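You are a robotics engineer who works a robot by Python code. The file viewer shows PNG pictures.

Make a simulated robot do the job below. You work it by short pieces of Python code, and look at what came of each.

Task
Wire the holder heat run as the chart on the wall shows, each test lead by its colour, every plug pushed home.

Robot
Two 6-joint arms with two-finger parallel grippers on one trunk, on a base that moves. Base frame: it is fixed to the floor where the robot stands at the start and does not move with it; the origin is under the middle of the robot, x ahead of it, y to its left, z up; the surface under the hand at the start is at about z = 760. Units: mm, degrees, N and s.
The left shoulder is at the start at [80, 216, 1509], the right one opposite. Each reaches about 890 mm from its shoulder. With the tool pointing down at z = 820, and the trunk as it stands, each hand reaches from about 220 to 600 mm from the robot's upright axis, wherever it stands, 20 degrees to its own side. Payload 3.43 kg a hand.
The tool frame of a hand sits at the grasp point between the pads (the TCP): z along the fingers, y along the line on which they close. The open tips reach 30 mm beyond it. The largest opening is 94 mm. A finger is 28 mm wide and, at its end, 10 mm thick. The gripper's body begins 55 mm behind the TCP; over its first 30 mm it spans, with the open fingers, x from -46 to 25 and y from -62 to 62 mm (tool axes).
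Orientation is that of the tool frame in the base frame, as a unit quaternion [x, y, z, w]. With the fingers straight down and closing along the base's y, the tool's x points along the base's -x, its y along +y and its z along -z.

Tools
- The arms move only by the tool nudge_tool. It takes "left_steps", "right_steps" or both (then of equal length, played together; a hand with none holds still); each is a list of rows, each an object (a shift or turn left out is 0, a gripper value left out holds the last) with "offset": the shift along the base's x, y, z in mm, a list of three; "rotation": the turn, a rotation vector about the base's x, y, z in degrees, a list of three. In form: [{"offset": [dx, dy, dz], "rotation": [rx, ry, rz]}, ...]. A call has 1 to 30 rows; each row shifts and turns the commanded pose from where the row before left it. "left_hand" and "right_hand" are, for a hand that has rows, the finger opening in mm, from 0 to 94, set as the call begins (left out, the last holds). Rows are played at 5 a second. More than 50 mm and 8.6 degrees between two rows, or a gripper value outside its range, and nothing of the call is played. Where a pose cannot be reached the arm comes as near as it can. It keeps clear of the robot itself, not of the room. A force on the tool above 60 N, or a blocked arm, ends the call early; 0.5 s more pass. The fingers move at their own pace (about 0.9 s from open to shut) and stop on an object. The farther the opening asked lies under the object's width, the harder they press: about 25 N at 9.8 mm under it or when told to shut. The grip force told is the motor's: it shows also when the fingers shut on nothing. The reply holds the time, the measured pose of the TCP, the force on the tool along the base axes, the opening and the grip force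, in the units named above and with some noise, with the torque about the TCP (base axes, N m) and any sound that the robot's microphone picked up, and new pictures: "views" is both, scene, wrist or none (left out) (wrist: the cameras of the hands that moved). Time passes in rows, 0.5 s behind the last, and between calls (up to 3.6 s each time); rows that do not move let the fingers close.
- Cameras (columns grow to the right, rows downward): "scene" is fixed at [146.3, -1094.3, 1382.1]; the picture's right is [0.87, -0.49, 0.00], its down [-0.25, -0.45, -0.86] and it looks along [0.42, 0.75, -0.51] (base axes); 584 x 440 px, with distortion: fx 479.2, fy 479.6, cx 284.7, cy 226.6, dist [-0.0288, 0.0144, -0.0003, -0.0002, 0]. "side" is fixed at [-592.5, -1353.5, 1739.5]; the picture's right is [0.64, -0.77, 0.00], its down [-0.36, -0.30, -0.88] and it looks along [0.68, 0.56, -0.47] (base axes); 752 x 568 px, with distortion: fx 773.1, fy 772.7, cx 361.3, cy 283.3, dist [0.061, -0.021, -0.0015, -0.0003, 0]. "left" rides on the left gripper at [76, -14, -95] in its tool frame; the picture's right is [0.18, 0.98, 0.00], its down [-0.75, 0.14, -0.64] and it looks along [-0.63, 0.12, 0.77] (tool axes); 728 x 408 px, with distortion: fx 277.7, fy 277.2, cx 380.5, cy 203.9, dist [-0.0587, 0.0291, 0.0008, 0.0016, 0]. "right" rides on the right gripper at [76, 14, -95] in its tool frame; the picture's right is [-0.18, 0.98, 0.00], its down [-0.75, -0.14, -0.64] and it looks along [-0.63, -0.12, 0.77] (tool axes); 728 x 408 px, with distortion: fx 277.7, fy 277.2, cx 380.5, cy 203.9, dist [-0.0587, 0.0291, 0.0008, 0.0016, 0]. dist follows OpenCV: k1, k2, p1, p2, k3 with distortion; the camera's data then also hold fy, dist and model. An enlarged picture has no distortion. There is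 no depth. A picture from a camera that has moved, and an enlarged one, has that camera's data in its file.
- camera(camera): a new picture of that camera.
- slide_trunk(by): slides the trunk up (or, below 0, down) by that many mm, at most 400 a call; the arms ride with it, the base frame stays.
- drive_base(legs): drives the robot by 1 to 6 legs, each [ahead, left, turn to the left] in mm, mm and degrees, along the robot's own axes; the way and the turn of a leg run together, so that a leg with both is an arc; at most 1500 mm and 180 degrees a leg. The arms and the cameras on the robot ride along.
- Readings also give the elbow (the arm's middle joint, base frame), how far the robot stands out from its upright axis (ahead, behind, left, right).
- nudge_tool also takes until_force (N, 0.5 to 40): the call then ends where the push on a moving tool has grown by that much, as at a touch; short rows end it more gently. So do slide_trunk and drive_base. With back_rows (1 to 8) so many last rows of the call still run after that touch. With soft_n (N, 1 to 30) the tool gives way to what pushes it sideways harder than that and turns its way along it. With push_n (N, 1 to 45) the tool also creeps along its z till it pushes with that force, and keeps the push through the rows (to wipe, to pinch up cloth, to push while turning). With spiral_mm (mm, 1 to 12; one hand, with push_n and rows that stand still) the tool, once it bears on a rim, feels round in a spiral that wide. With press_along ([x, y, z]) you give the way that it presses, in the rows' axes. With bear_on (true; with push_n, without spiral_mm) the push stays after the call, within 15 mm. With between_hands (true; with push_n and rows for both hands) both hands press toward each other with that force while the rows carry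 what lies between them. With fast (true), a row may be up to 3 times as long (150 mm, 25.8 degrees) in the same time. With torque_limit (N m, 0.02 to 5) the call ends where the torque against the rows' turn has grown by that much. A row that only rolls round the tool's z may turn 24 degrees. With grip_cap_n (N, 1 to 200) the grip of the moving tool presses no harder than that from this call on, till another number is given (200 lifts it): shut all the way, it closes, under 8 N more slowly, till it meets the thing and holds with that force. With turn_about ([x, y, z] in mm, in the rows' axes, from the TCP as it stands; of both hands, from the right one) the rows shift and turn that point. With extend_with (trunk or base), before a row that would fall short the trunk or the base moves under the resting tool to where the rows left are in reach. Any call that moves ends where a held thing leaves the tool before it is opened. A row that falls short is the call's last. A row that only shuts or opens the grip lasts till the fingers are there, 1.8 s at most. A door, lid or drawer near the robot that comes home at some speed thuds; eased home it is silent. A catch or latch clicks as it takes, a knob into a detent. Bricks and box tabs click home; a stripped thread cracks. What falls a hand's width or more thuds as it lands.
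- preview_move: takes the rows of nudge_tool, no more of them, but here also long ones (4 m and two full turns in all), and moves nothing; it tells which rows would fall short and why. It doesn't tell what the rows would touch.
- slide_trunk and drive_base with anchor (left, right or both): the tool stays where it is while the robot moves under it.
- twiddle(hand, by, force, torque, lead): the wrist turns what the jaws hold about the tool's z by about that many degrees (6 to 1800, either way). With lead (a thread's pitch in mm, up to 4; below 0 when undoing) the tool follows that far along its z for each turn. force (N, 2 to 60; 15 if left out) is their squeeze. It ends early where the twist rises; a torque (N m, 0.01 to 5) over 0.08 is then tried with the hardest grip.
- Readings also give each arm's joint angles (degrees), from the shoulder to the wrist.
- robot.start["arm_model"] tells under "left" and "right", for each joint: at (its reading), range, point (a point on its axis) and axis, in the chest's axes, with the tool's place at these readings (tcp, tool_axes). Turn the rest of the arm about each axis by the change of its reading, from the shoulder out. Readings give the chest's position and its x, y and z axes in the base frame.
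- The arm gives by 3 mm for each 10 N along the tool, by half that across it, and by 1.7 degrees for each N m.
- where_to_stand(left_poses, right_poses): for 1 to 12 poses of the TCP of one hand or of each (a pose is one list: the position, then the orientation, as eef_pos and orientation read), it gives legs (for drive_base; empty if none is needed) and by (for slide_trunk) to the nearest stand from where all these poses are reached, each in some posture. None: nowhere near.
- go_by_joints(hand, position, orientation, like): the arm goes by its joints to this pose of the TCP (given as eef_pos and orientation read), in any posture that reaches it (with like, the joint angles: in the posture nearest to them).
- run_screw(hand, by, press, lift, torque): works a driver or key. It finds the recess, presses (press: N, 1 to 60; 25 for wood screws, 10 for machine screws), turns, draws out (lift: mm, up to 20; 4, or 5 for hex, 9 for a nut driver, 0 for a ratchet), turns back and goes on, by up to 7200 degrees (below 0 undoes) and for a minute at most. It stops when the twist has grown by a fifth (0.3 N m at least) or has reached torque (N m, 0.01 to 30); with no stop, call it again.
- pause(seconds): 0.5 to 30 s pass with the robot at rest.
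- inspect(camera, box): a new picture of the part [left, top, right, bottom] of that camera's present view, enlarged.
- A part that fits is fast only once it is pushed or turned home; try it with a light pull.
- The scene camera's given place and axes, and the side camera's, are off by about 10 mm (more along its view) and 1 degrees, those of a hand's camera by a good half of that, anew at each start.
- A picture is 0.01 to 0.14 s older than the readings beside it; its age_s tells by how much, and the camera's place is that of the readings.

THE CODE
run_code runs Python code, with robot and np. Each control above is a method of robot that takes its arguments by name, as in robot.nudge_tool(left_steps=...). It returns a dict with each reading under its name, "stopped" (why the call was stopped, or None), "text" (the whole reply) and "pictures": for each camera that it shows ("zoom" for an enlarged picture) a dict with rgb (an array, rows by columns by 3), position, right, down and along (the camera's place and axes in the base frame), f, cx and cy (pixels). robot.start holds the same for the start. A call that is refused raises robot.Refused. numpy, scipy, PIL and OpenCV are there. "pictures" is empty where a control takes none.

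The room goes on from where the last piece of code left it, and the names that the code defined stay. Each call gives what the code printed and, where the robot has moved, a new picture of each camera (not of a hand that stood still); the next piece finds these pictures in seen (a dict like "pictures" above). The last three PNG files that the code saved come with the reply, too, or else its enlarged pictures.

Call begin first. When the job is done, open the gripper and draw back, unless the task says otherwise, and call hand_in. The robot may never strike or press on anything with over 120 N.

Request:
begin()

```text
The code runs in /workdir/runs/start0.
time: 0.0
left_eef_pos: [527.6, -70.3, 1089.6]
left_orientation: [0.001, 1.0, 0.0, 0.001]
left_force: [-0.1, 0.0, 0.2]
left_wrist_torque: [-0.01, 0.0, 0.02]
left_opening: 94.0
left_grip_force: 0.1
left_joint angles: [-32.6, 31.3, 0.0, 79.2, 0.0, -110.5, 32.6]
left_elbow: [265.5, 97.7, 1217.2]
right_eef_pos: [366.5, -454.4, 1047.7]
right_orientation: [0.0, 1.0, -0.001, 0.002]
right_force: [-0.6, -0.2, 0.3]
right_wrist_torque: [-0.01, 0.02, 0.01]
right_opening: 93.9
right_grip_force: 0.0
right_joint angles: [39.7, 5.0, 0.0, 110.4, 0.0, -115.2, -39.7]
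right_elbow: [131.9, -258.3, 1151.7]
trunk travel left (down, up): [-840.0, 0.0]
robot x, y, heading: [-0.2, 0.7, 0.1]
stands out: [580.0, 332.0, 312.0, 515.0]
chest position: [0.4, 0.6, 1508.1]
chest axes: [[1.0, 0.0, -0.0002], [0.0, 1.0, 0.0001], [0.0002, -0.0001, 1.0]]
at 0 s; pictures: scene, right, left, side
```

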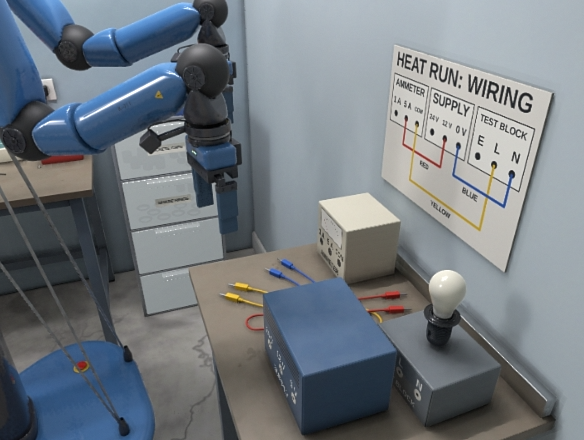

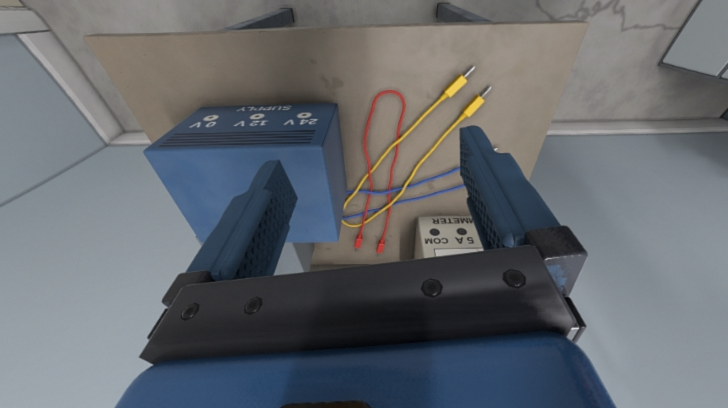

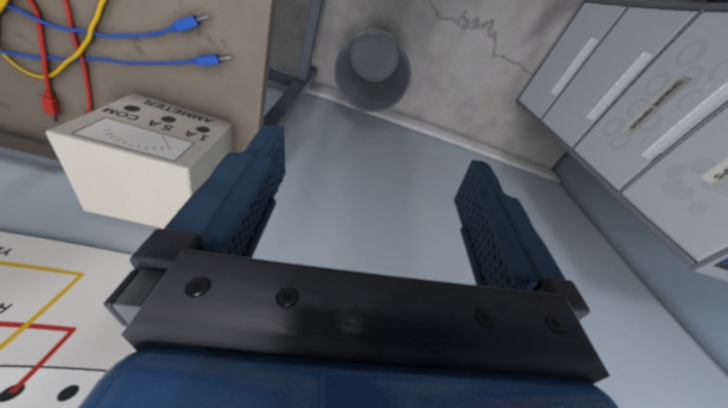

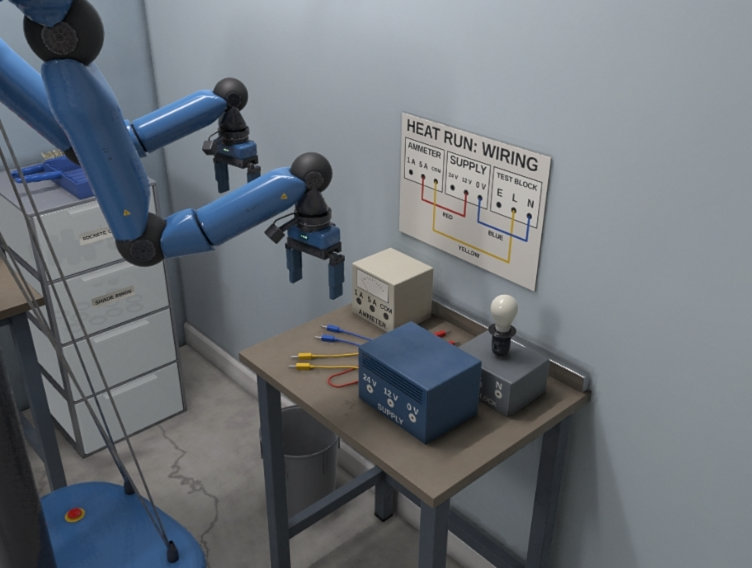

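```python
import json
print({k:(v if k not in ('pictures',) else list(v)) for k,v in robot.start.items() if k!='text'})
from PIL import Image
def sv(p,name):
    Image.fromarray(p['rgb']).save(name)
r=robot.inspect(camera='scene',box=[370,35,570,275]); sv(r['pictures']['zoom'],'a.png')
print(r['text'])
r=robot.inspect(camera='side',box=[270,230,600,480]); sv(r['pictures']['zoom'],'b.png')
r=robot.inspect(camera='scene',box=[180,180,570,440]); sv(r['pictures']['zoom'],'c.png')
print({k:v for k,v in r['pictures']['zoom'].items() if k!='rgb'})
```

```text
{'stopped': None, 'time': 0.0, 'left_eef_pos': [527.6, -70.3, 1089.6], 'left_orientation': [0.001, 1.0, 0.0, 0.001], 'left_force': [-0.1, 0.0, 0.2], 'left_wrist_torque': [-0.01, 0.0, 0.02], 'left_opening': 94.0, 'left_grip_force': 0.1, 'left_joint angles': [-32.6, 31.3, 0.0, 79.2, 0.0, -110.5, 32.6], 'left_elbow': [265.5, 97.7, 1217.2], 'right_eef_pos': [366.5, -454.4, 1047.7], 'right_orientation': [0.0, 1.0, -0.001, 0.002], 'right_force': [-0.6, -0.2, 0.3], 'right_wrist_torque': [-0.01, 0.02, 0.01], 'right_opening': 93.9, 'right_grip_force': 0.0, 'right_joint angles': [39.7, 5.0, 0.0, 110.4, 0.0, -115.2, -39.7], 'right_elbow': [131.9, -258.3, 1151.7], 'trunk travel left (down, up)': [-840.0, 0.0], 'robot x, y, heading': [-0.2, 0.7, 0.1], 'stands out': [580.0, 332.0, 312.0, 515.0], 'chest position': [0.4, 0.6, 1508.1], 'chest axes': [[1.0, 0.0, -0.0002], [0.0, 1.0, 0.0001], [0.0002, -0.0001, 1.0]], 'pictures': ['scene', 'right', 'left', 'side'], 'arm_model': {'left': {'at': [-32.58, 31.33, 0.0, 79.21, 0.0, -110.55, 32.58], 'range': [[-107.0, 107.0], [-66.0, 124.0], [0.0, 0.0], [2.0, 147.0], [-164.0, 164.0], [-115.0, 115.0], [-172.0, 172.0]], 'point': [[79.7, 215.8, 102.1], [79.7, 215.8, 0.2], [127.3, 185.3, -92.7], [265.2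, 97.3, -290.1], [356.3, 39.0, -289.1], [526.7, -69.9, -213.2], [526.7, -69.9, -283.2]], 'axis': [[-0.0002, 0.0001, 1.0], [-0.5385, -0.8426, 0.0], [0.0, 0.0, 0.0], [-0.5385, -0.8426, 0.0], [-0.789, 0.5042, -0.3512], [-0.5385, -0.8426, -0.0001], [-0.0003, 0.0001, 1.0]], 'slides': [False, False, False, False, False, False, False], 'tcp': [526.7, -69.9, -418.2], 'tool_axes': [[-1.0, 0.0, -0.0003], [0.0, 1.0, -0.0001], [0.0003, -0.0001, -1.0]]}, 'right': {'at': [39.7, 5.03, 0.0, 110.38, 0.0, -115.16, -39.69], 'range': [[-107.0, 107.0], [-66.0, 124.0], [0.0, 0.0], [2.0, 147.0], [-164.0, 164.0], [-115.0, 115.0], [-172.0, 172.0]], 'point': [[79.7, -215.5, 102.1], [79.7, -215.5, 0.3], [87.0, -221.6, -108.1], [132.6, -259.3, -357.5], [215.4, -328.1, -347.3], [365.5, -452.7, -254.6], [365.7, -452.9, -324.6]], 'axis': [[0.0002, -0.0001, -1.0], [-0.6387, -0.7695, 0.0], [0.0, 0.0, 0.0], [-0.6387, -0.7695, 0.0], [0.6949, -0.5769, 0.4293], [-0.6387, -0.7694, 0.0], [0.0035, -0.0029, -1.0]], 'slides': [False, False, False, False, False, False, False], 'tcp': [366.2, -453.3, -459.6], 'tool_axes': [[-1.0, 0.0, -0.0035], [0.0, 1.0, -0.0029], [0.0035, -0.0029, -1.0]]}}}
1.83 times; it has an f, cx and cy of its own
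{'position': array([  146.3, -1094.3,  1382.1]), 'right': array([ 0.8715, -0.4905,  0.    ]), 'down': array([-0.2516, -0.4471, -0.8584]), 'along': array([ 0.421,  0.748, -0.513]), 'f': 709.9, 'cx': 155.9, 'cy': 100.9, 'age_s': 0.127}
at 0 s; pictures: a.png, b.png, c.png
```

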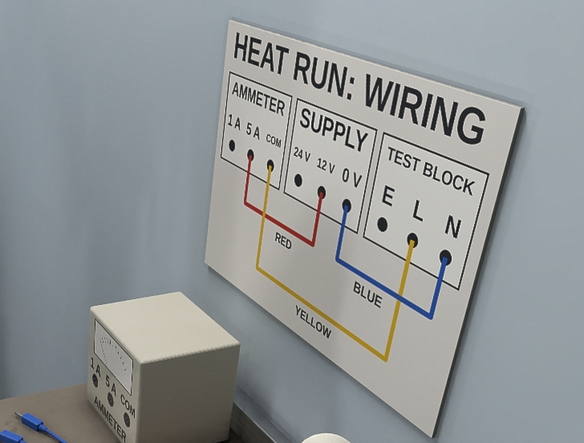

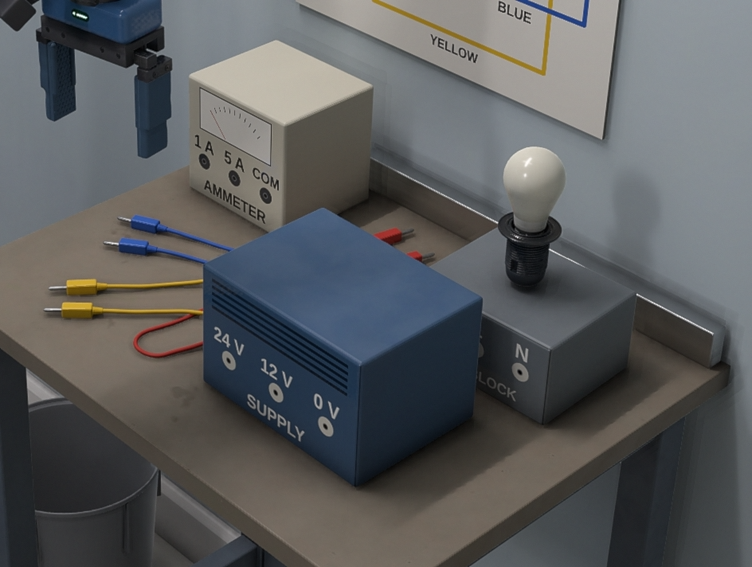

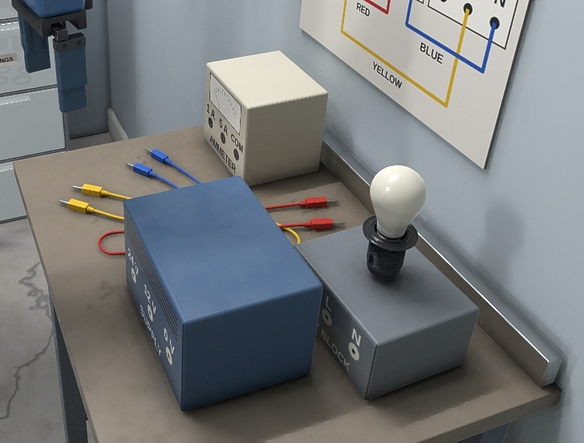

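```python
import cv2
from scipy.spatial.transform import Rotation as Rot
np.set_printoptions(precision=1,suppress=True,linewidth=150)
P0=robot.start['pictures']
for k,p in P0.items(): print(k,{a:b for a,b in p.items() if a!='rgb'})
def ray(p,uv):
    u,v=uv
    K=np.array([[p['f'],0,p['cx']],[0,p.get('fy',p['f']),p['cy']],[0,0,1.]])
    d=np.array(p.get('dist',[0,0,0,0,0]),float)
    xy=cv2.undistortPointsIter(np.array([[[u,v]]],float),K,d,None,None,(3,50,1e-9))[0,0]
    r=xy[0]*np.array(p['right'])+xy[1]*np.array(p['down'])+np.array(p['along'])
    return np.array(p['position'],float),r/np.linalg.norm(r)
def onz(p,uv,z):
    o,r=ray(p,uv); return o+r*(z-o[2])/r[2]
def onplane(p,uv,pt,n):
    o,r=ray(p,uv); n=np.array(n,float); return o+r*((np.array(pt)-o)@n)/(r@n)
def proj(p,X):
    X=np.atleast_2d(np.array(X,float))-np.array(p['position'])
    c=np.stack([X@np.array(p['right']),X@np.array(p['down']),X@np.array(p['along'])],1)
    K=np.array([[p['f'],0,p['cx']],[0,p.get('fy',p['f']),p['cy']],[0,0,1.]])
    d=np.array(p.get('dist',[0,0,0,0,0]),float)
    return cv2.projectPoints(c,np.zeros(3),np.zeros(3),K,d)[0][:,0]
def tri(*obs):
    A=np.zeros((3,3));b=np.zeros(3);rs=[]
    for p,uv in obs:
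        o,r=ray(p,uv);M=np.eye(3)-np.outer(r,r);A+=M;b+=M@o;rs.append((o,M))
    X=np.linalg.solve(A,b)
    return X,np.array([np.linalg.norm(M@(X-o)) for o,M in rs])
sc,sd,rr,ll=P0['scene'],P0['side'],P0['right'],P0['left']
print('table corner',tri((sc,(189,268)),(sd,(240,353)),(rr,(587,22))))
for n,uv in dict(tc1=(587,22),tc2=(87,37),y1=(456,86),y2=(474,106),r1=(359,243),r2=(380,247),rl=(388,92),sup1=(338,103),sup2=(200,107)).items(): print(n,onz(rr,uv,760))
print('sup top corners')
print(tri((sc,(264,293)),(sd,(359,345)),(rr,(322,145))))
print(tri((sc,(302,376)),(sd,(428,390)),(rr,(145,151))))
print(tri((sc,(396,350)),(sd,(482,361))))
print(tri((sc,(344,278)),(sd,(412,322)),(rr,(338,241))))
print('tb', tri((sc,(432,392)),(sd,(512,383))), tri((sc,(501,365)),(sd,(549,358))))
```

```text
scene {'position': array([  146.3, -1094.3,  1382.1]), 'right': array([ 0.9, -0.5,  0. ]), 'down': array([-0.3, -0.4, -0.9]), 'along': array([ 0.4,  0.7, -0.5]), 'f': 479.2, 'cx': 284.7, 'cy': 226.6, 'fy': 479.6, 'dist': array([-0.,  0., -0., -0.,  0.]), 'model': 'radial', 'age_s': 0.127}
right {'position': array([ 289.6, -439.6, 1143.3]), 'right': array([ 0.2,  1. , -0. ]), 'down': array([ 0.8, -0.1,  0.6]), 'along': array([ 0.6, -0.1, -0.8]), 'f': 277.7, 'cx': 380.5, 'cy': 203.9, 'fy': 277.2, 'dist': array([-0.1,  0. ,  0. ,  0. ,  0. ]), 'model': 'radial', 'age_s': 0.122}
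left {'position': array([ 449.1,  -85.7, 1185.3]), 'right': array([-0.2,  1. ,  0. ]), 'down': array([0.8, 0.1, 0.6]), 'along': array([ 0.6,  0.1, -0.8]), 'f': 277.7, 'cx': 380.5, 'cy': 203.9, 'fy': 277.2, 'dist': array([-0.1,  0. ,  0. ,  0. ,  0. ]), 'model': 'radial', 'age_s': 0.128}
side {'position': array([ -592.5, -1353.5,  1739.5]), 'right': array([ 0.6, -0.8,  0. ]), 'down': array([-0.4, -0.3, -0.9]), 'along': array([ 0.7,  0.6, -0.5]), 'f': 773.1, 'cx': 361.3, 'cy': 283.3, 'fy': 772.7, 'dist': array([ 0.1, -0. , -0. , -0. ,  0. ]), 'model': 'radial', 'age_s': 0.118}
table corner (array([ 385.9, -194.5,  744.3]), array([15.9, 17.5,  8.1]))
tc1 [ 374.7 -208.4  760. ]
tc2 [ 278.7 -803.   760. ]
y1 [ 422.  -362.3  760. ]
y2 [ 454.2 -337.9  760. ]
r1 [ 702.4 -563.   760. ]
r2 [ 722.5 -523.   760. ]
rl [ 413.5 -453.3  760. ]
sup1 [ 415.3 -524.2  760. ]
sup2 [ 381.7 -719.7  760. ]
sup top corners
(array([ 417.4, -523.6,  888.4]), array([13.4, 14.3,  4.9]))
(array([ 382.9, -712.3,  889.9]), array([8. , 8.2, 1.5]))
(array([ 515.5, -745.4,  900.8]), array([7.7, 7.7]))
(array([ 562.8, -549.8,  884.5]), array([13.4, 15.1,  2.9]))
tb (array([ 524.5, -809.6,  875. ]), array([7.8, 7.8])) (array([ 626.5, -831.8,  890.4]), array([7.4, 7.4]))
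at 0 s; pictures: none, as the robot has not moved
```

```python
import time
S={'last':robot.start}
LOG=[]
def upd(r):
    if 'right_eef_pos' in r or 'left_eef_pos' in r:
        d=dict(S['last']); d.update(r); S['last']=d
    return r
def pose(h):
    r=S['last']; return np.array(r[h+'_eef_pos'],float),Rot.from_quat(r[h+'_orientation'])
def Rdown(yaw=0,tilt=0,roll=0):
    # yaw about z of the start orientation; tilt>0: fingers point ahead (along yaw dir)
    return Rot.from_euler('z',yaw,degrees=True)*Rot.from_euler('x',roll,degrees=True)*Rot.from_euler('y',-tilt,degrees=True)*Rot.from_quat([0,1,0,0])
def rows_to(p0,R0,p1,R1,step=30,astep=6,n=None):
    dp=np.array(p1,float)-p0; rv=(R1*R0.inv()).as_rotvec(degrees=True)
    if n is None: n=max(1,int(np.ceil(max(np.linalg.norm(dp)/step,np.linalg.norm(rv)/astep))))
    return [{'offset':(dp/n).tolist(),'rotation':(rv/n).tolist()} for _ in range(n)]
def st(h,r=None):
    r=r or S['last']
    print(h,'pos',r[h+'_eef_pos'],'F',r[h+'_force'],'open',r[h+'_opening'],'g',r[h+'_grip_force'],'J',r[h+'_joint angles'],'stop',r.get('stopped'))
def goto(h,p,R=None,step=30,astep=6,hand=None,quiet=False,**kw):
    p0,R0=pose(h)
    if R is None:R=R0
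    rows=rows_to(p0,R0,p,R,step,astep)
    while rows:
        a={h+'_steps':rows[:30]}; rows=rows[30:]
        if hand is not None:a[h+'_hand']=hand
        r=upd(robot.nudge_tool(**a,**kw))
        if r['stopped']: print('STOPPED',r['stopped']);break
    p1,R1=pose(h)
    if not quiet: st(h,r); print('   err',p1-np.array(p),round(np.degrees((R1*R.inv()).magnitude()),2))
    return r
def prev(h,p,R):
    p0,R0=pose(h)
    r=robot.preview_move(**{h+'_steps':rows_to(p0,R0,p,R,60,12)[:30]})
    print(r['text'])
print(robot.preview_move(right_steps=[{'offset':[50,-100,0]}])['text'])
prev('right',[480,-600,1080],Rdown(-10,-20))
prev('right',[560,-560,1050],Rdown(-10,0))
prev('right',[560,-560,1050],Rdown(-45,0))
print(robot.camera(camera='right').keys())
```

```text
every row is in reach
right hand would fall short: row 1, 2, 3, 4 (row 1: joint 5 at its end (1 is at the shoulder); short by 41.0 mm and 5.0 degrees; another posture of the arm reaches the last pose; with extend_with the robot looks for a place from which the rows are in reach)
every row is in reach
every row is in reach
dict_keys(['stopped', 'text', 'taken', 'pictures'])
at 0 s; pictures: scene, side
```

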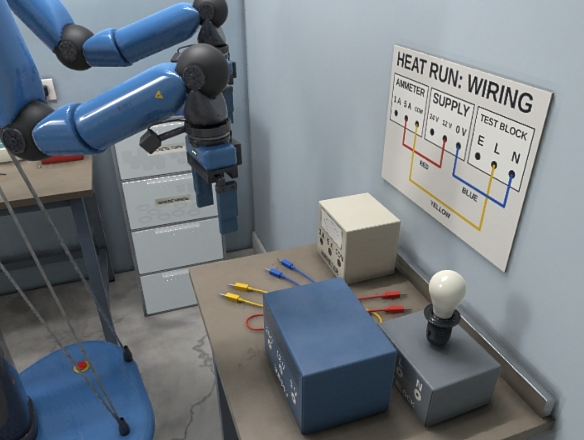

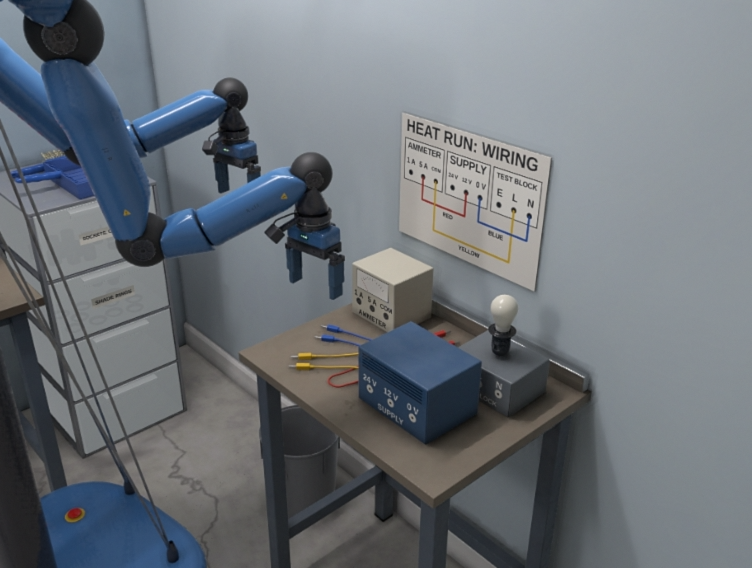

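```python
V={}
def snap(name,h='right',save=True):
    r=robot.camera(camera=h); p=r['pictures'][h]; p=dict(p); p['tcp']=pose(h); p['hand']=h; V[name]=p
    if save: sv(p,name+'.png')
    return p
def zoom(name,cam,box,save=True):
    r=robot.inspect(camera=cam,box=[int(b) for b in box]); p=dict(r['pictures']['zoom']); 
    if cam in('left','right'): p['tcp']=pose(cam); p['hand']=cam
    V[name]=p
    if save: sv(p,name+'.png')
    return p
def still(h='right',s=0.5):
    return upd(robot.pause(seconds=s))
goto('right',[500,-440,1040],Rdown(-10,0)); still(); snap('v1')
goto('right',[580,-580,1070],Rdown(-10,0)); still(); snap('v2')
goto('right',[600,-600,1070],Rdown(-60,0)); still(); snap('v3')
```

```text
right pos [500.1, -439.1, 1039.9] F [0.4, 0.2, 0.1] open 93.9 g 0.0 J [28.0, 20.6, 0.0, 87.6, 0.0, -108.2, -17.9] stop None
   err [ 0.1  0.9 -0.1] 0.12
right pos [577.2, -578.4, 1071.5] F [0.1, 0.4, 0.3] open 93.9 g 0.1 J [36.1, 48.5, 0.0, 44.8, 0.0, -93.3, -26.1] stop None
   err [-2.8  1.6  1.5] 0.13
right pos [597.3, -598.7, 1069.6] F [0.7, 0.5, 0.0] open 93.9 g 0.0 J [36.5, 63.5, 0.0, 14.0, 0.1, -77.3, 19.2] stop None
   err [-2.7  1.3 -0.4] 4.31
at 7 s; pictures: scene, right, side, v1.png, v2.png, v3.png
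```

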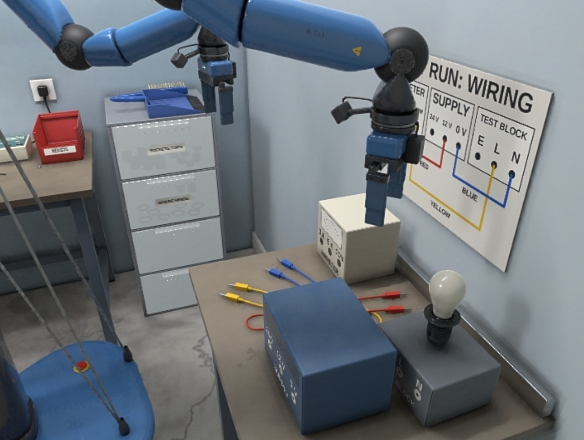

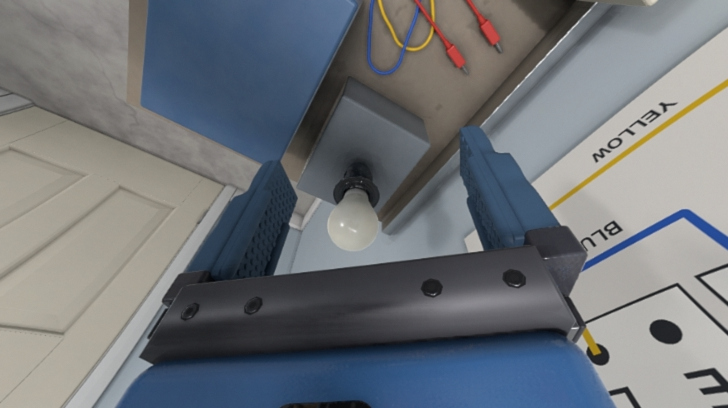

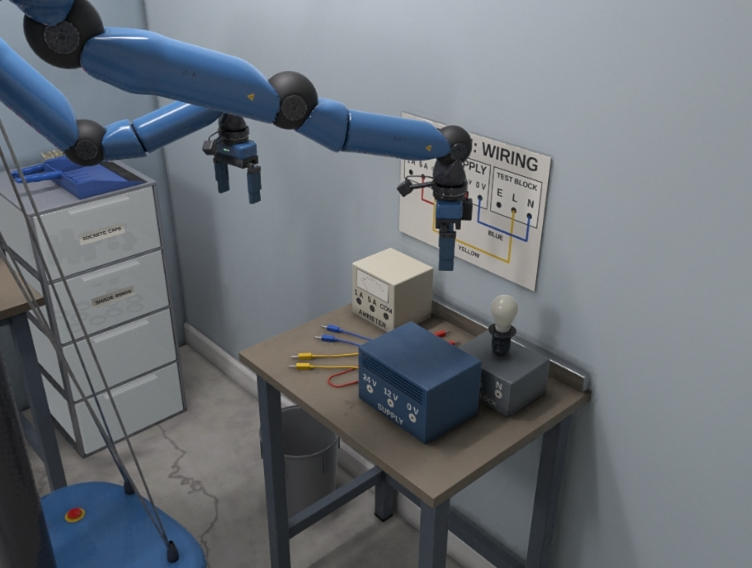

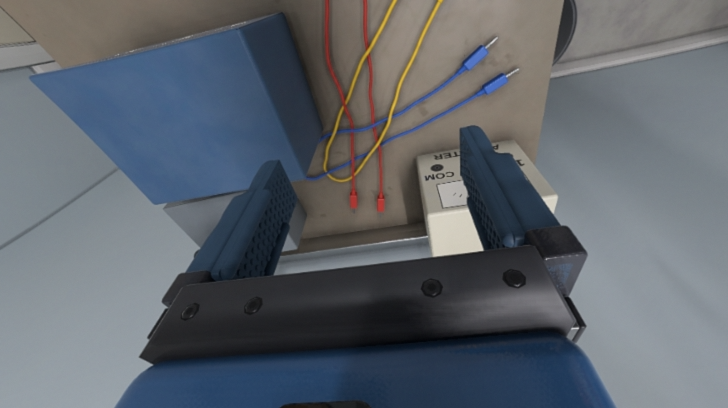

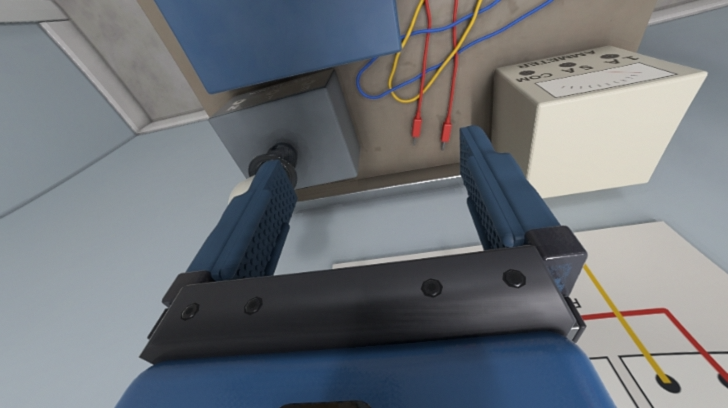

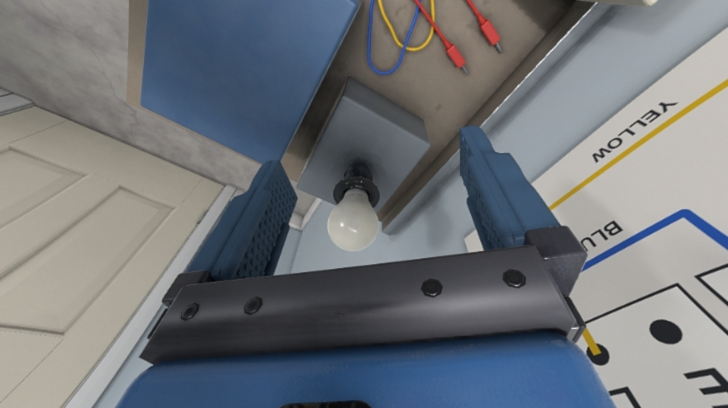

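```python
v1,v2,v3=V['v1'],V['v2'],V['v3']
for v in (v1,v2,v3): print(v['tcp'][0],v['tcp'][1].as_euler('xyz',degrees=True))
print('sup BL top',tri((v2,(401,49)),(v1,(305,179)),(rr,(338,241))))
print('sup BR top',tri((v2,(209,93)),(v1,(153,204))))
print('sup FL top',tri((v1,(281,13)),(rr,(322,145))))
print('sup FR top',tri((v1,(30,77)),(rr,(145,151)),(v3,(141,106))))
print('tb FL top',tri((v2,(326,87)),(v3,(343,95))))
print('tb FR top',tri((v2,(209,119)),(v3,(297,188)),(v1,(163,209))))
print('tb BL top',tri((v2,(358,174)),(v3,(430,147))))
print('tb FL bot',tri((v2,(333,69)),(v3,(349,77))))
print('red1',tri((v2,(417,127)),(v3,(456,56)),(v1,(353,200)),(rr,(359,243))))
print('red2',tri((v2,(446,132)),(v3,(490,33)),(v1,(380,204)),(rr,(380,247))))
print('am FR top',tri((v2,(538,103)),(v1,(427,213))))
print('am FL top',tri((v2,(708,72)),(v1,(558,194))))
print('COM',tri((v2,(526,73)),(v1,(437,167)),(rr,(434,232))))
zoom('a','right',[230,0,520,260])
```

```text
[ 500.5 -439.3 1039.5] [180.    0.  170.1]
[ 577.3 -578.4 1072.5] [180.    0.  170.1]
[ 597.5 -598.8 1069.6] [179.9   0.1 124.5]
sup BL top (array([ 560.4, -551.5,  883.9]), array([1.5, 1.7, 0.7]))
sup BR top (array([ 526.9, -745.7,  884.6]), array([0.1, 0.1]))
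sup FL top (array([ 418.4, -511.7,  871.6]), array([17., 17.]))
sup FR top (array([ 382.8, -716.3,  887.5]), array([1.5, 1.6, 2.5]))
tb FL top (array([ 570.9, -639.3,  854.8]), array([1.2, 1.2]))
tb FR top (array([ 554.1, -793.6,  845.6]), array([1.2, 1.5, 1.6]))
tb BL top (array([ 692.4, -656. ,  850.4]), array([1.6, 1.6]))
tb FL bot (array([ 571.6, -643.9,  768.3]), array([1.5, 1.5]))
red1 (array([ 691. , -561.1,  769.5]), array([1.9, 1.2, 0.8, 1.5]))
red2 (array([ 716.6, -521.8,  765.8]), array([1.2, 1.3, 1.2, 0.5]))
am FR top (array([ 652. , -437.3,  891.1]), array([0.5, 0.5]))
am FL top (array([ 676.7, -289.8,  891.3]), array([0.4, 0.4]))
COM (array([ 656. , -412.2,  798.7]), array([1.1, 1.3, 0.8]))
at 7 s; pictures: a.png
```

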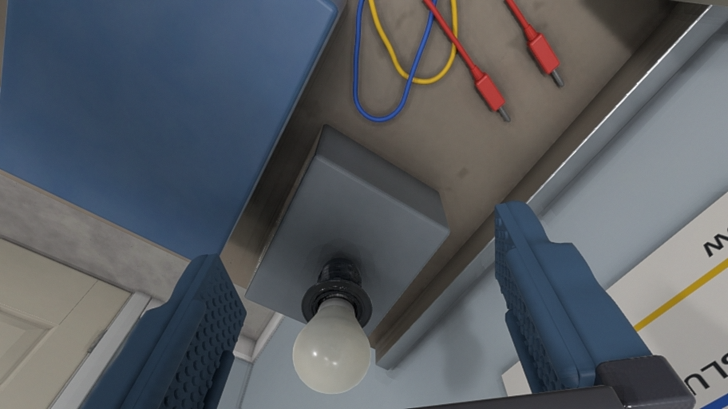

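```python
TH=-9.6
ed=np.array([np.cos(np.radians(TH)),np.sin(np.radians(TH)),0]); es=np.array([-ed[1],ed[0],0]); ez=np.array([0,0,1.])
def W(d,s,z): return d*ed+s*es+z*ez
def T(X): X=np.array(X,float); return np.stack([X@ed,X@es,X@ez],-1)
def topdown(p,z=763,d0=380,d1=880,s0=-780,s1=-120,k=1.5,grid=50):
    dd=np.arange(d1,d0,-1/k); ss=np.arange(s1,s0,-1/k)
    D,Sg=np.meshgrid(dd,ss,indexing='ij')
    X=D[...,None]*ed+Sg[...,None]*es+z*ez
    uv=proj(p,X.reshape(-1,3)).reshape(*D.shape,2).astype(np.float32)
    im=cv2.remap(p['rgb'],uv[...,0],uv[...,1],cv2.INTER_CUBIC)
    if grid:
        for d in range(int(np.ceil(d0/grid))*grid,int(d1),grid):
            y=int((d1-d)*k); cv2.line(im,(0,y),(12,y),(255,255,255),1); cv2.putText(im,str(d),(14,y+4),0,0.4,(255,255,255),1)
            for s in range(int(np.ceil(s0/grid))*grid,int(s1),grid): cv2.drawMarker(im,(int((s1-s)*k),y),(255,255,255),0,5,1)
        for s in range(int(np.ceil(s0/grid))*grid,int(s1),grid):
            x=int((s1-s)*k); cv2.putText(im,str(s),(x-16,14),0,0.4,(255,255,255),1)
    return im
t=time.time()
goto('right',[470,-440,1030],Rdown(-10,0)); still(); snap('v4',save=False)
z=zoom('v4z','right',[280,0,560,230]); print(time.time()-t)
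Image.fromarray(topdown(rr)).save('td0.png')
Image.fromarray(topdown(V['v4'])).save('td1.png')
```

```text
right pos [468.4, -439.5, 1032.6] F [-0.7, 0.7, 0.0] open 93.9 g 0.1 J [29.9, 15.9, 0.0, 92.6, -0.1, -108.4, -19.8] stop None
   err [-1.6  0.5  2.6] 0.31
5.383098363876343
at 10 s; pictures: scene, right, side, v4z.png, td0.png, td1.png
```

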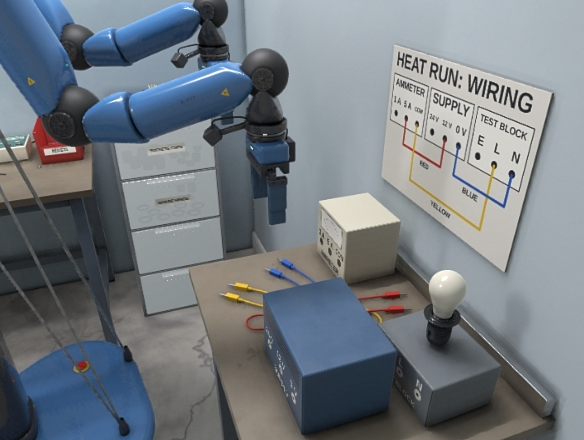

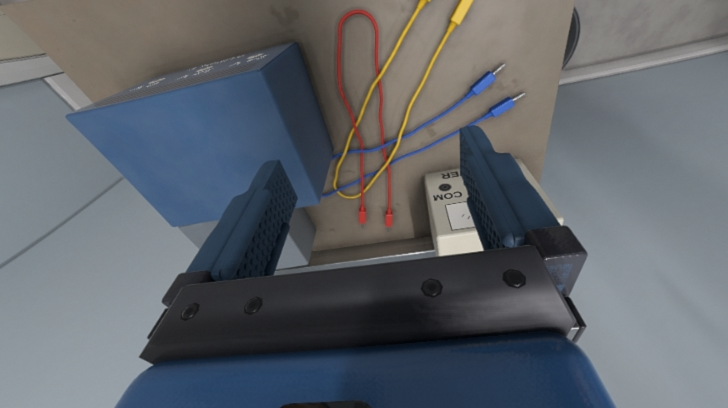

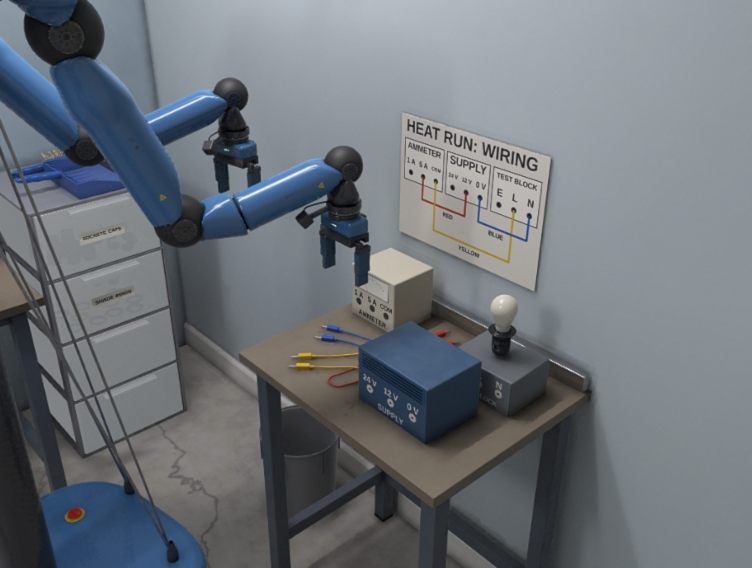

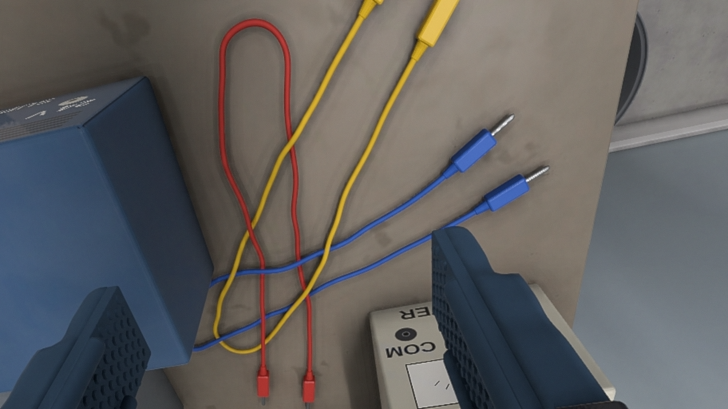

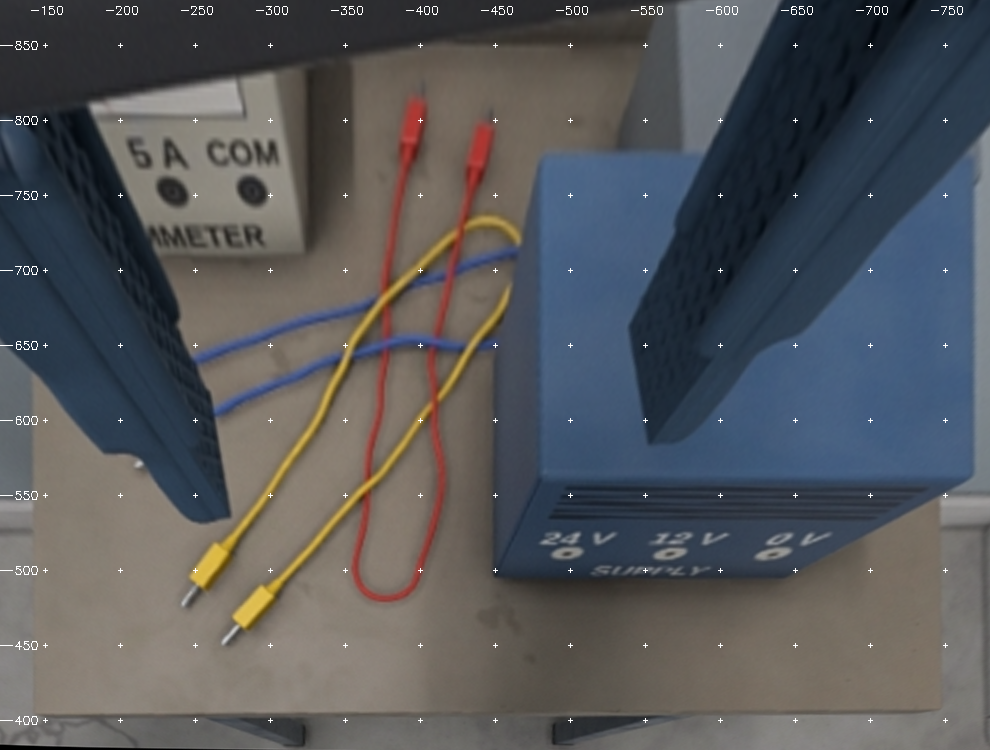

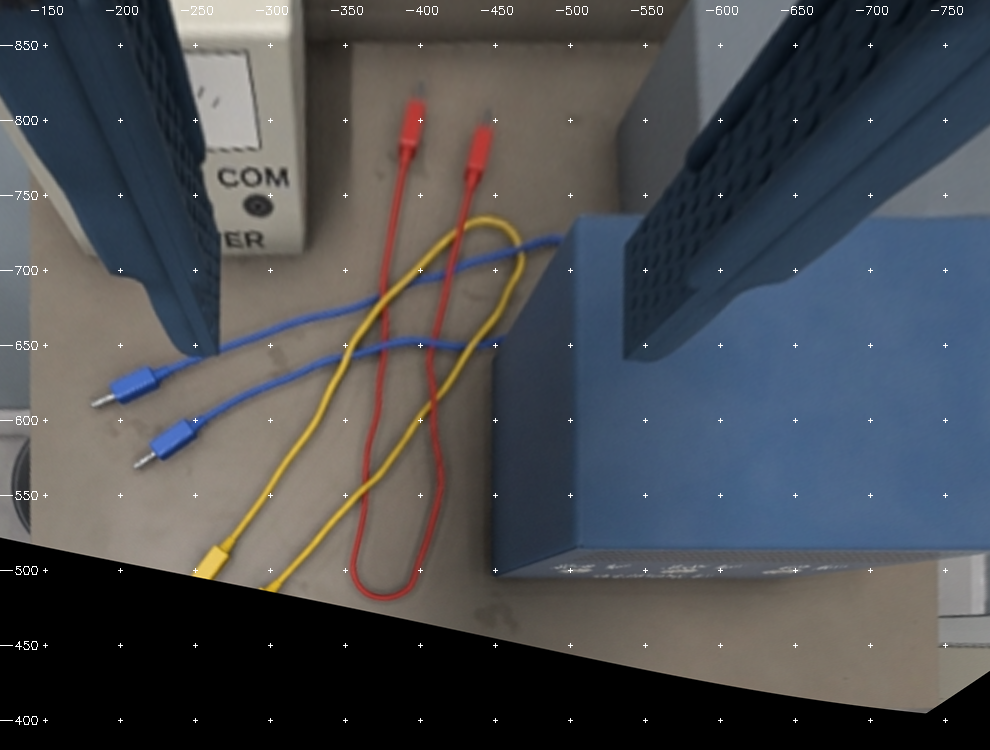

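```python
zoom('a','right',[315,110,435,210])
goto('right',[280,-560,1020],Rdown(-10,0))
goto('right',[200,-600,1020],Rdown(-110,0)); still()
```

```text
right pos [282.2, -558.4, 1021.7] F [0.4, 0.1, 0.1] open 93.9 g 0.0 J [59.6, 7.7, 0.0, 101.9, 0.2, -109.5, -49.7] stop None
   err [2.2 1.6 1.7] 0.43
right pos [201.4, -597.5, 1018.2] F [-0.3, 0.1, 0.6] open 93.9 g 0.1 J [72.5, 8.2, 0.0, 100.6, 0.2, -109.0, 37.7] stop None
   err [ 1.4  2.5 -1.8] 0.16
at 16 s; pictures: scene, right, side, a.png
```

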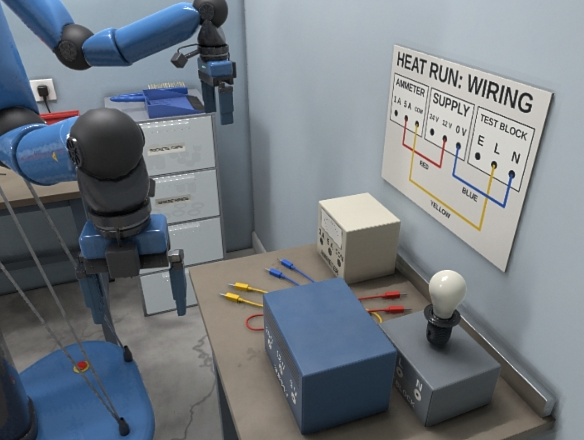

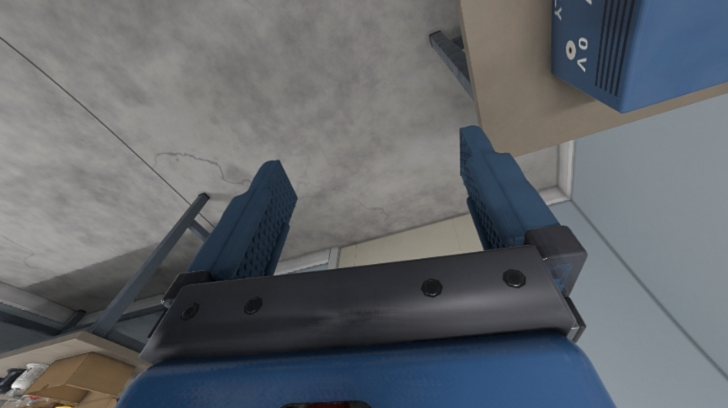

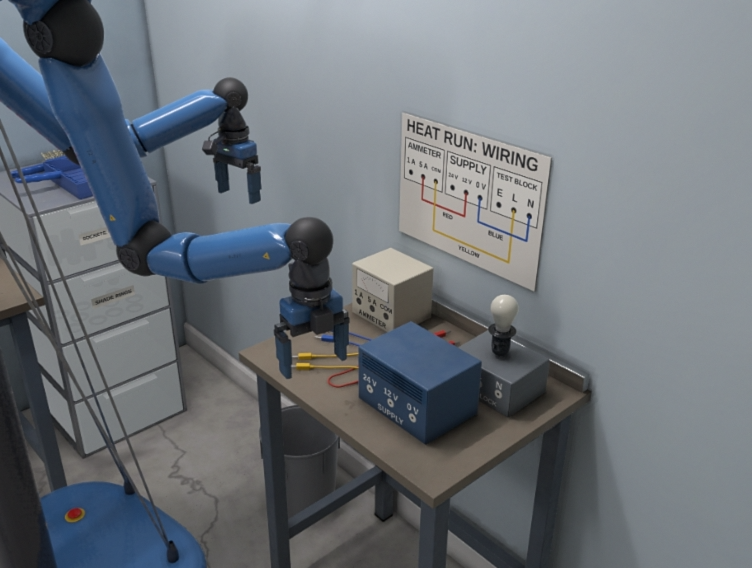

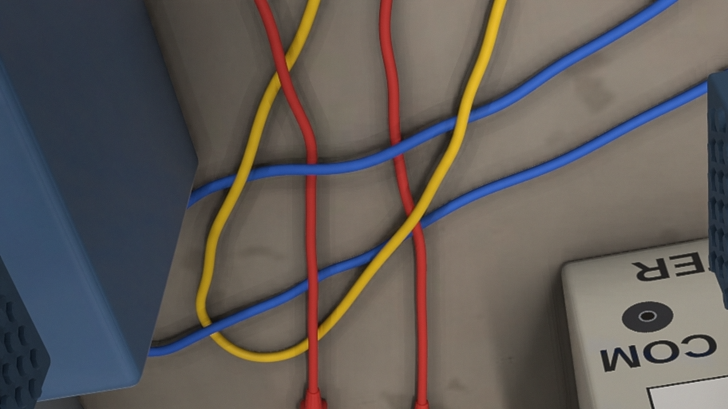

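```python
goto('left',[450,250,1050],Rdown(0,10))
goto('right',[330,-500,1040],Rdown(0,10))
goto('right',[430,-250,1050],Rdown(0,10))
r=upd(robot.drive_base(legs=[[0,0,-9.6],[0,-400,0]]))
print(r['text'])
```

```text
left pos [445.5, 249.2, 1050.5] F [-0.3, 0.2, 0.2] open 94.0 g 0.0 J [6.0, -1.0, 0.0, 117.0, 1.2, -106.2, -5.5] stop None
   err [-4.5 -0.8  0.5] 0.17
right pos [331.4, -501.0, 1039.8] F [-0.1, 0.5, 0.1] open 93.9 g 0.1 J [52.9, 2.3, 0.0, 111.4, 8.2, -107.3, -50.1] stop None
   err [ 1.4 -1.  -0.2] 0.26
right pos [430.4, -248.8, 1049.2] F [-0.4, -0.4, -0.5] open 93.9 g 0.0 J [5.9, -3.5, 0.0, 119.6, 0.8, -106.1, -5.6] stop None
   err [ 0.4  1.2 -0.8] 0.36
time: 29.6
left_eef_pos: [414.1, -220.3, 1049.7]
left_orientation: [0.081, 0.993, -0.007, 0.086]
left_force: [0.5, -0.5, 0.0]
left_wrist_torque: [-0.02, -0.02, 0.0]
left_opening: 94.0
left_grip_force: 0.0
left_joint angles: [5.9, -0.9, 0.0, 117.0, 1.1, -106.3, -5.5]
left_elbow: [79.0, -197.9, 1145.7]
right_eef_pos: [318.0, -709.7, 1050.0]
right_orientation: [0.082, 0.993, -0.007, 0.087]
right_force: [0.4, 0.0, -0.5]
right_wrist_torque: [-0.01, 0.01, -0.01]
right_opening: 93.9
right_grip_force: 0.1
right_joint angles: [6.1, -3.6, 0.0, 119.6, 1.1, -106.1, -5.7]
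right_elbow: [-7.6, -626.5, 1145.1]
trunk travel left (down, up): [-841.0, -1.0]
robot x, y, heading: [-68.6, -390.5, -9.5]
stands out: [481.0, 352.0, 372.0, 348.0]
chest position: [-65.5, -393.5, 1509.3]
chest axes: [[0.9865, -0.1637, -0.0002], [0.1637, 0.9865, -0.0016], [0.0004, 0.0015, 1.0]]
at 30 s; pictures: scene, right, left, side
```

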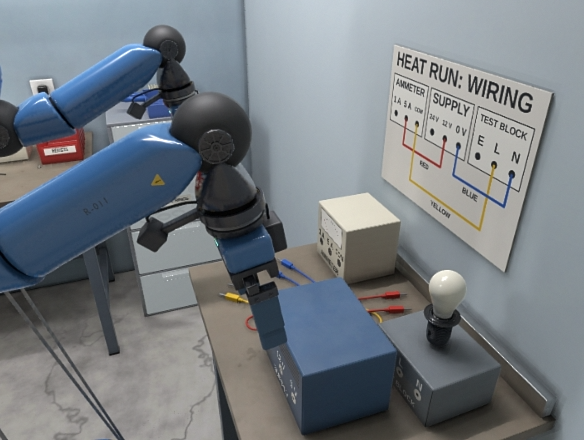

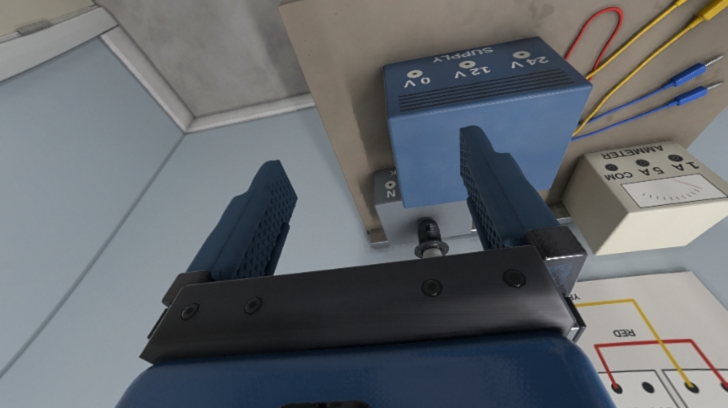

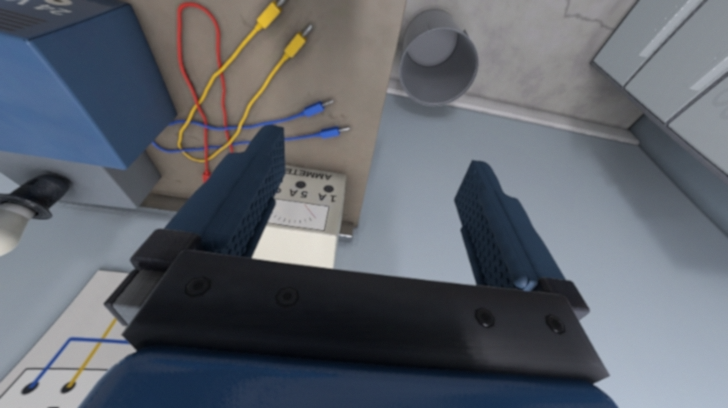

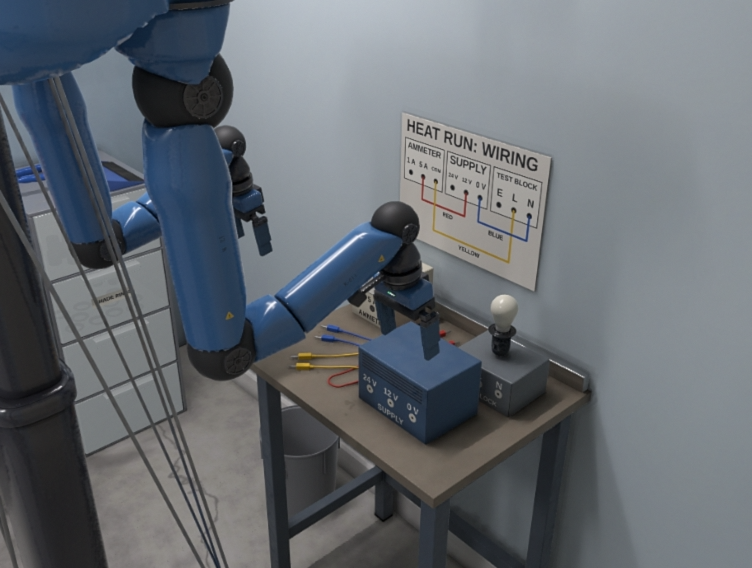

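```python
pr=snap('v5',save=False); pl=snap('l5','left',save=False)
SK={}
for n,obs in {'24':[(pr,(521,55)),(rr,(305,115))],'12':[(pr,(468,65)),(rr,(257,116))],'0':[(pr,(415,74)),(rr,(211,118))],
  'COM':[(pr,(611,168)),(rr,(434,232)),(v2,(526,73))],'5':[(pr,(642,163)),(rr,(461,231)),(v2,(567,64))],'1':[(pr,(676,158)),(v2,(611,56))]}.items():
    X,e=tri(*obs); SK[n]=X; print(n,T(X),e)
SK['N']=onplane(pr,(390,185),W(676,0,0),ed); print(T(SK['N']))
def zat(cam,X,half=30,name=None,base=None):
    p=base or robot.camera(camera=cam)['pictures'][cam]
    H,Wd=p['rgb'].shape[:2]
    u,v=proj(p,X)[0]
    hw=half*Wd/H
    l=int(np.clip(u-hw,0,Wd-2*hw)); t=int(np.clip(v-half,0,H-2*half))
    z=zoom(name or 'tmp',cam,[l,t,l+int(2*hw),t+int(2*half)],save=name is not None)
    return z
zat('right',SK['12'],40,'a');zat('right',SK['5'],34,'b');zat('right',SK['N'],34,'c')
print({k:v for k,v in V['a'].items() if k not in('rgb','tcp')})
```

```text
24 [ 496.3 -484.6  803.3] [0.7 0.7]
12 [ 495.  -545.7  806.3] [1.1 1.1]
0 [ 495.5 -607.3  804.9] [0.4 0.4]
COM [ 712.2 -299.   804.7] [1.7 1.4 1.7]
5 [ 710.6 -251.6  804.7] [1.4 1.3 1. ]
1 [ 710.8 -202.6  805.6] [0.9 0.9]
[ 676.  -665.6  806.3]
{'position': array([ 230.5, -678.5, 1131.7]), 'right': array([0.3, 0.9, 0. ]), 'down': array([ 0.6, -0.2,  0.8]), 'along': array([ 0.7, -0.2, -0.6]), 'f': 1341.5, 'cx': -63.9, 'cy': 901.0, 'age_s': 0.128, 'hand': 'right'}
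at 30 s; pictures: a.png, b.png, c.png
```

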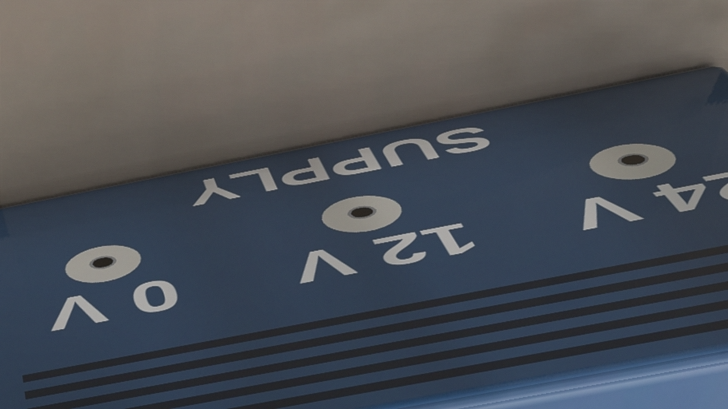

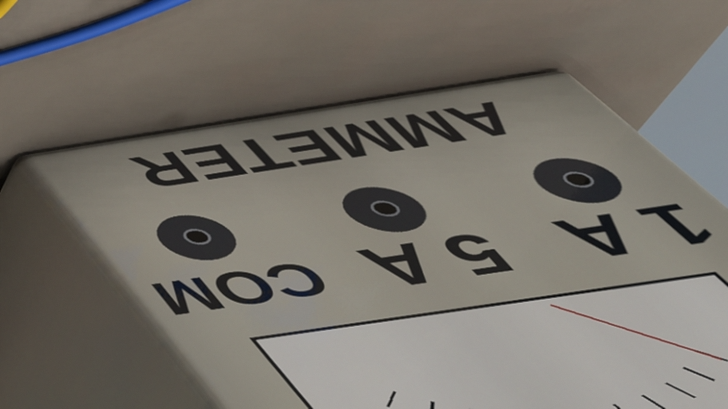

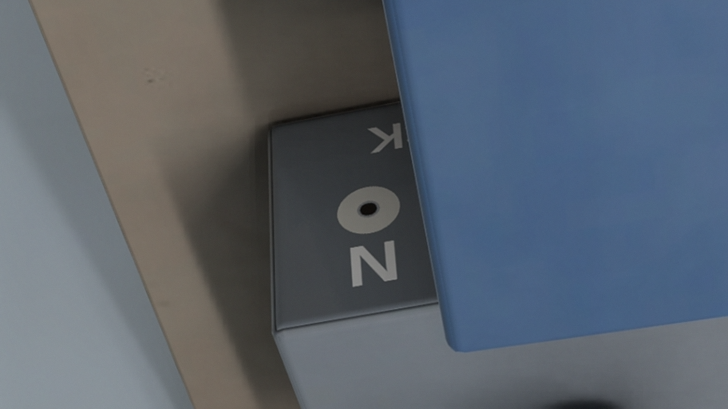

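```python
from scipy import ndimage as ndi
def RT(yaw=0,tilt=0,roll=0): return Rdown(TH+yaw,tilt,roll)
def rect(p,C,ax,ay,half=25,k=6):
    g=np.arange(-half,half,1/k); A,B=np.meshgrid(g,g)
    X=C+A[...,None]*ax+B[...,None]*ay
    uv=proj(p,X.reshape(-1,3)).reshape(*A.shape,2).astype(np.float32)
    return cv2.remap(p['rgb'],uv[...,0],uv[...,1],cv2.INTER_LINEAR,borderMode=cv2.BORDER_REPLICATE),g
def find_disc(p,C,dark,n=None,half=26,k=6,dbg=None):
    n=ed if n is None else n
    ax=np.cross(n,ez)
    im,g=rect(p,C,ax,-ez,half,k); G=cv2.GaussianBlur(im.astype(np.float32).mean(2),(0,0),1)
    if dark:G=255-G
    t=np.arange(-12,12.01,1/k);A,B=np.meshgrid(t,t);r=np.hypot(A,B)
    tp=((r<9)&((r>2.4)|dark)).astype(np.float32)
    m=cv2.matchTemplate(G,tp,cv2.TM_CCOEFF_NORMED); _,sc_,_,loc=cv2.minMaxLoc(m)
    cx,cy=loc[0]+len(t)//2,loc[1]+len(t)//2
    Y,Xg=np.mgrid[:G.shape[0],:G.shape[1]]; rr_=np.hypot(Xg-cx,Y-cy)/k
    hi=np.median(G[(rr_>4.5)&(rr_<7.5)]); lo=np.median(G[(rr_>10.3)&(rr_<11.8)])
    bw=ndi.binary_fill_holes((G>(hi+lo)/2)&(rr_<11.5)); lab,_=ndi.label(bw); bw=lab==lab[cy,cx]
    yy,xx=np.nonzero(bw); rad=np.sqrt(bw.sum()/np.pi)/k
    X=C+(g[0]+xx.mean()/k)*ax-(g[0]+yy.mean()/k)*ez
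    el=np.sqrt(np.linalg.eigvalsh(np.cov(xx,yy)))*2/k
    return proj(p,X)[0],sc_,rad,el,X
DARK={'1':True,'5':True,'COM':True}
OBS=[]
def strip(p): return {k:v for k,v in p.items() if k!='rgb'}
def collect(cam,names,tag):
    base=robot.camera(camera=cam)['pictures'][cam]; H,Wd=base['rgb'].shape[:2]; out=[]
    for n in names:
        X=SK[n]; c=X-base['position']
        if c@base['along']<40: continue
        u,v=proj(base,X)[0]
        if not(25<u<Wd-25 and 20<v<H-20): continue
        half=max(34 if cam in('left','right') else 36,base['f']*26/(c@base['along']))
        z=zat(cam,X,min(half,150),base=base)
        try: uv,s_,rad,el,Xp=find_disc(z,X,DARK.get(n,False))
        except Exception as e: continue
        ok=s_>0.72 and 8<rad<10.5 and el[1]/el[0]<1.1
        out.append('%s:%.2f/%.1f%s'%(n,s_,rad,'' if ok else 'X'))
        if ok: OBS.append(dict(cam=cam,n=n,p=strip(z),uv=uv,tag=tag))
    print(cam,tag,' '.join(out))
collect('right',SK,'a0'); collect('left',SK,'l0'); collect('side',SK,'s0'); collect('scene',SK,'c0')
```

```text
right a0 24:0.94/9.1 12:0.95/9.0 0:0.95/9.1 COM:0.97/9.0 5:0.97/9.0 1:0.97/9.0 N:0.91/9.0
left l0 COM:0.37/8.5X 5:0.97/8.9 1:0.97/8.9
side s0 24:0.78/9.1 12:0.94/9.1 0:0.95/9.1 COM:0.41/7.8X 5:0.56/9.0X 1:0.32/9.6X N:0.88/9.2
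scene c0 24:0.22/8.9X 12:0.46/28.6X 0:0.84/8.3 COM:0.43/8.3X 5:0.22/8.8X 1:0.35/9.3X N:0.90/8.9
at 30 s; pictures: 070_zoom.png, 071_zoom.png, 072_zoom.png
```

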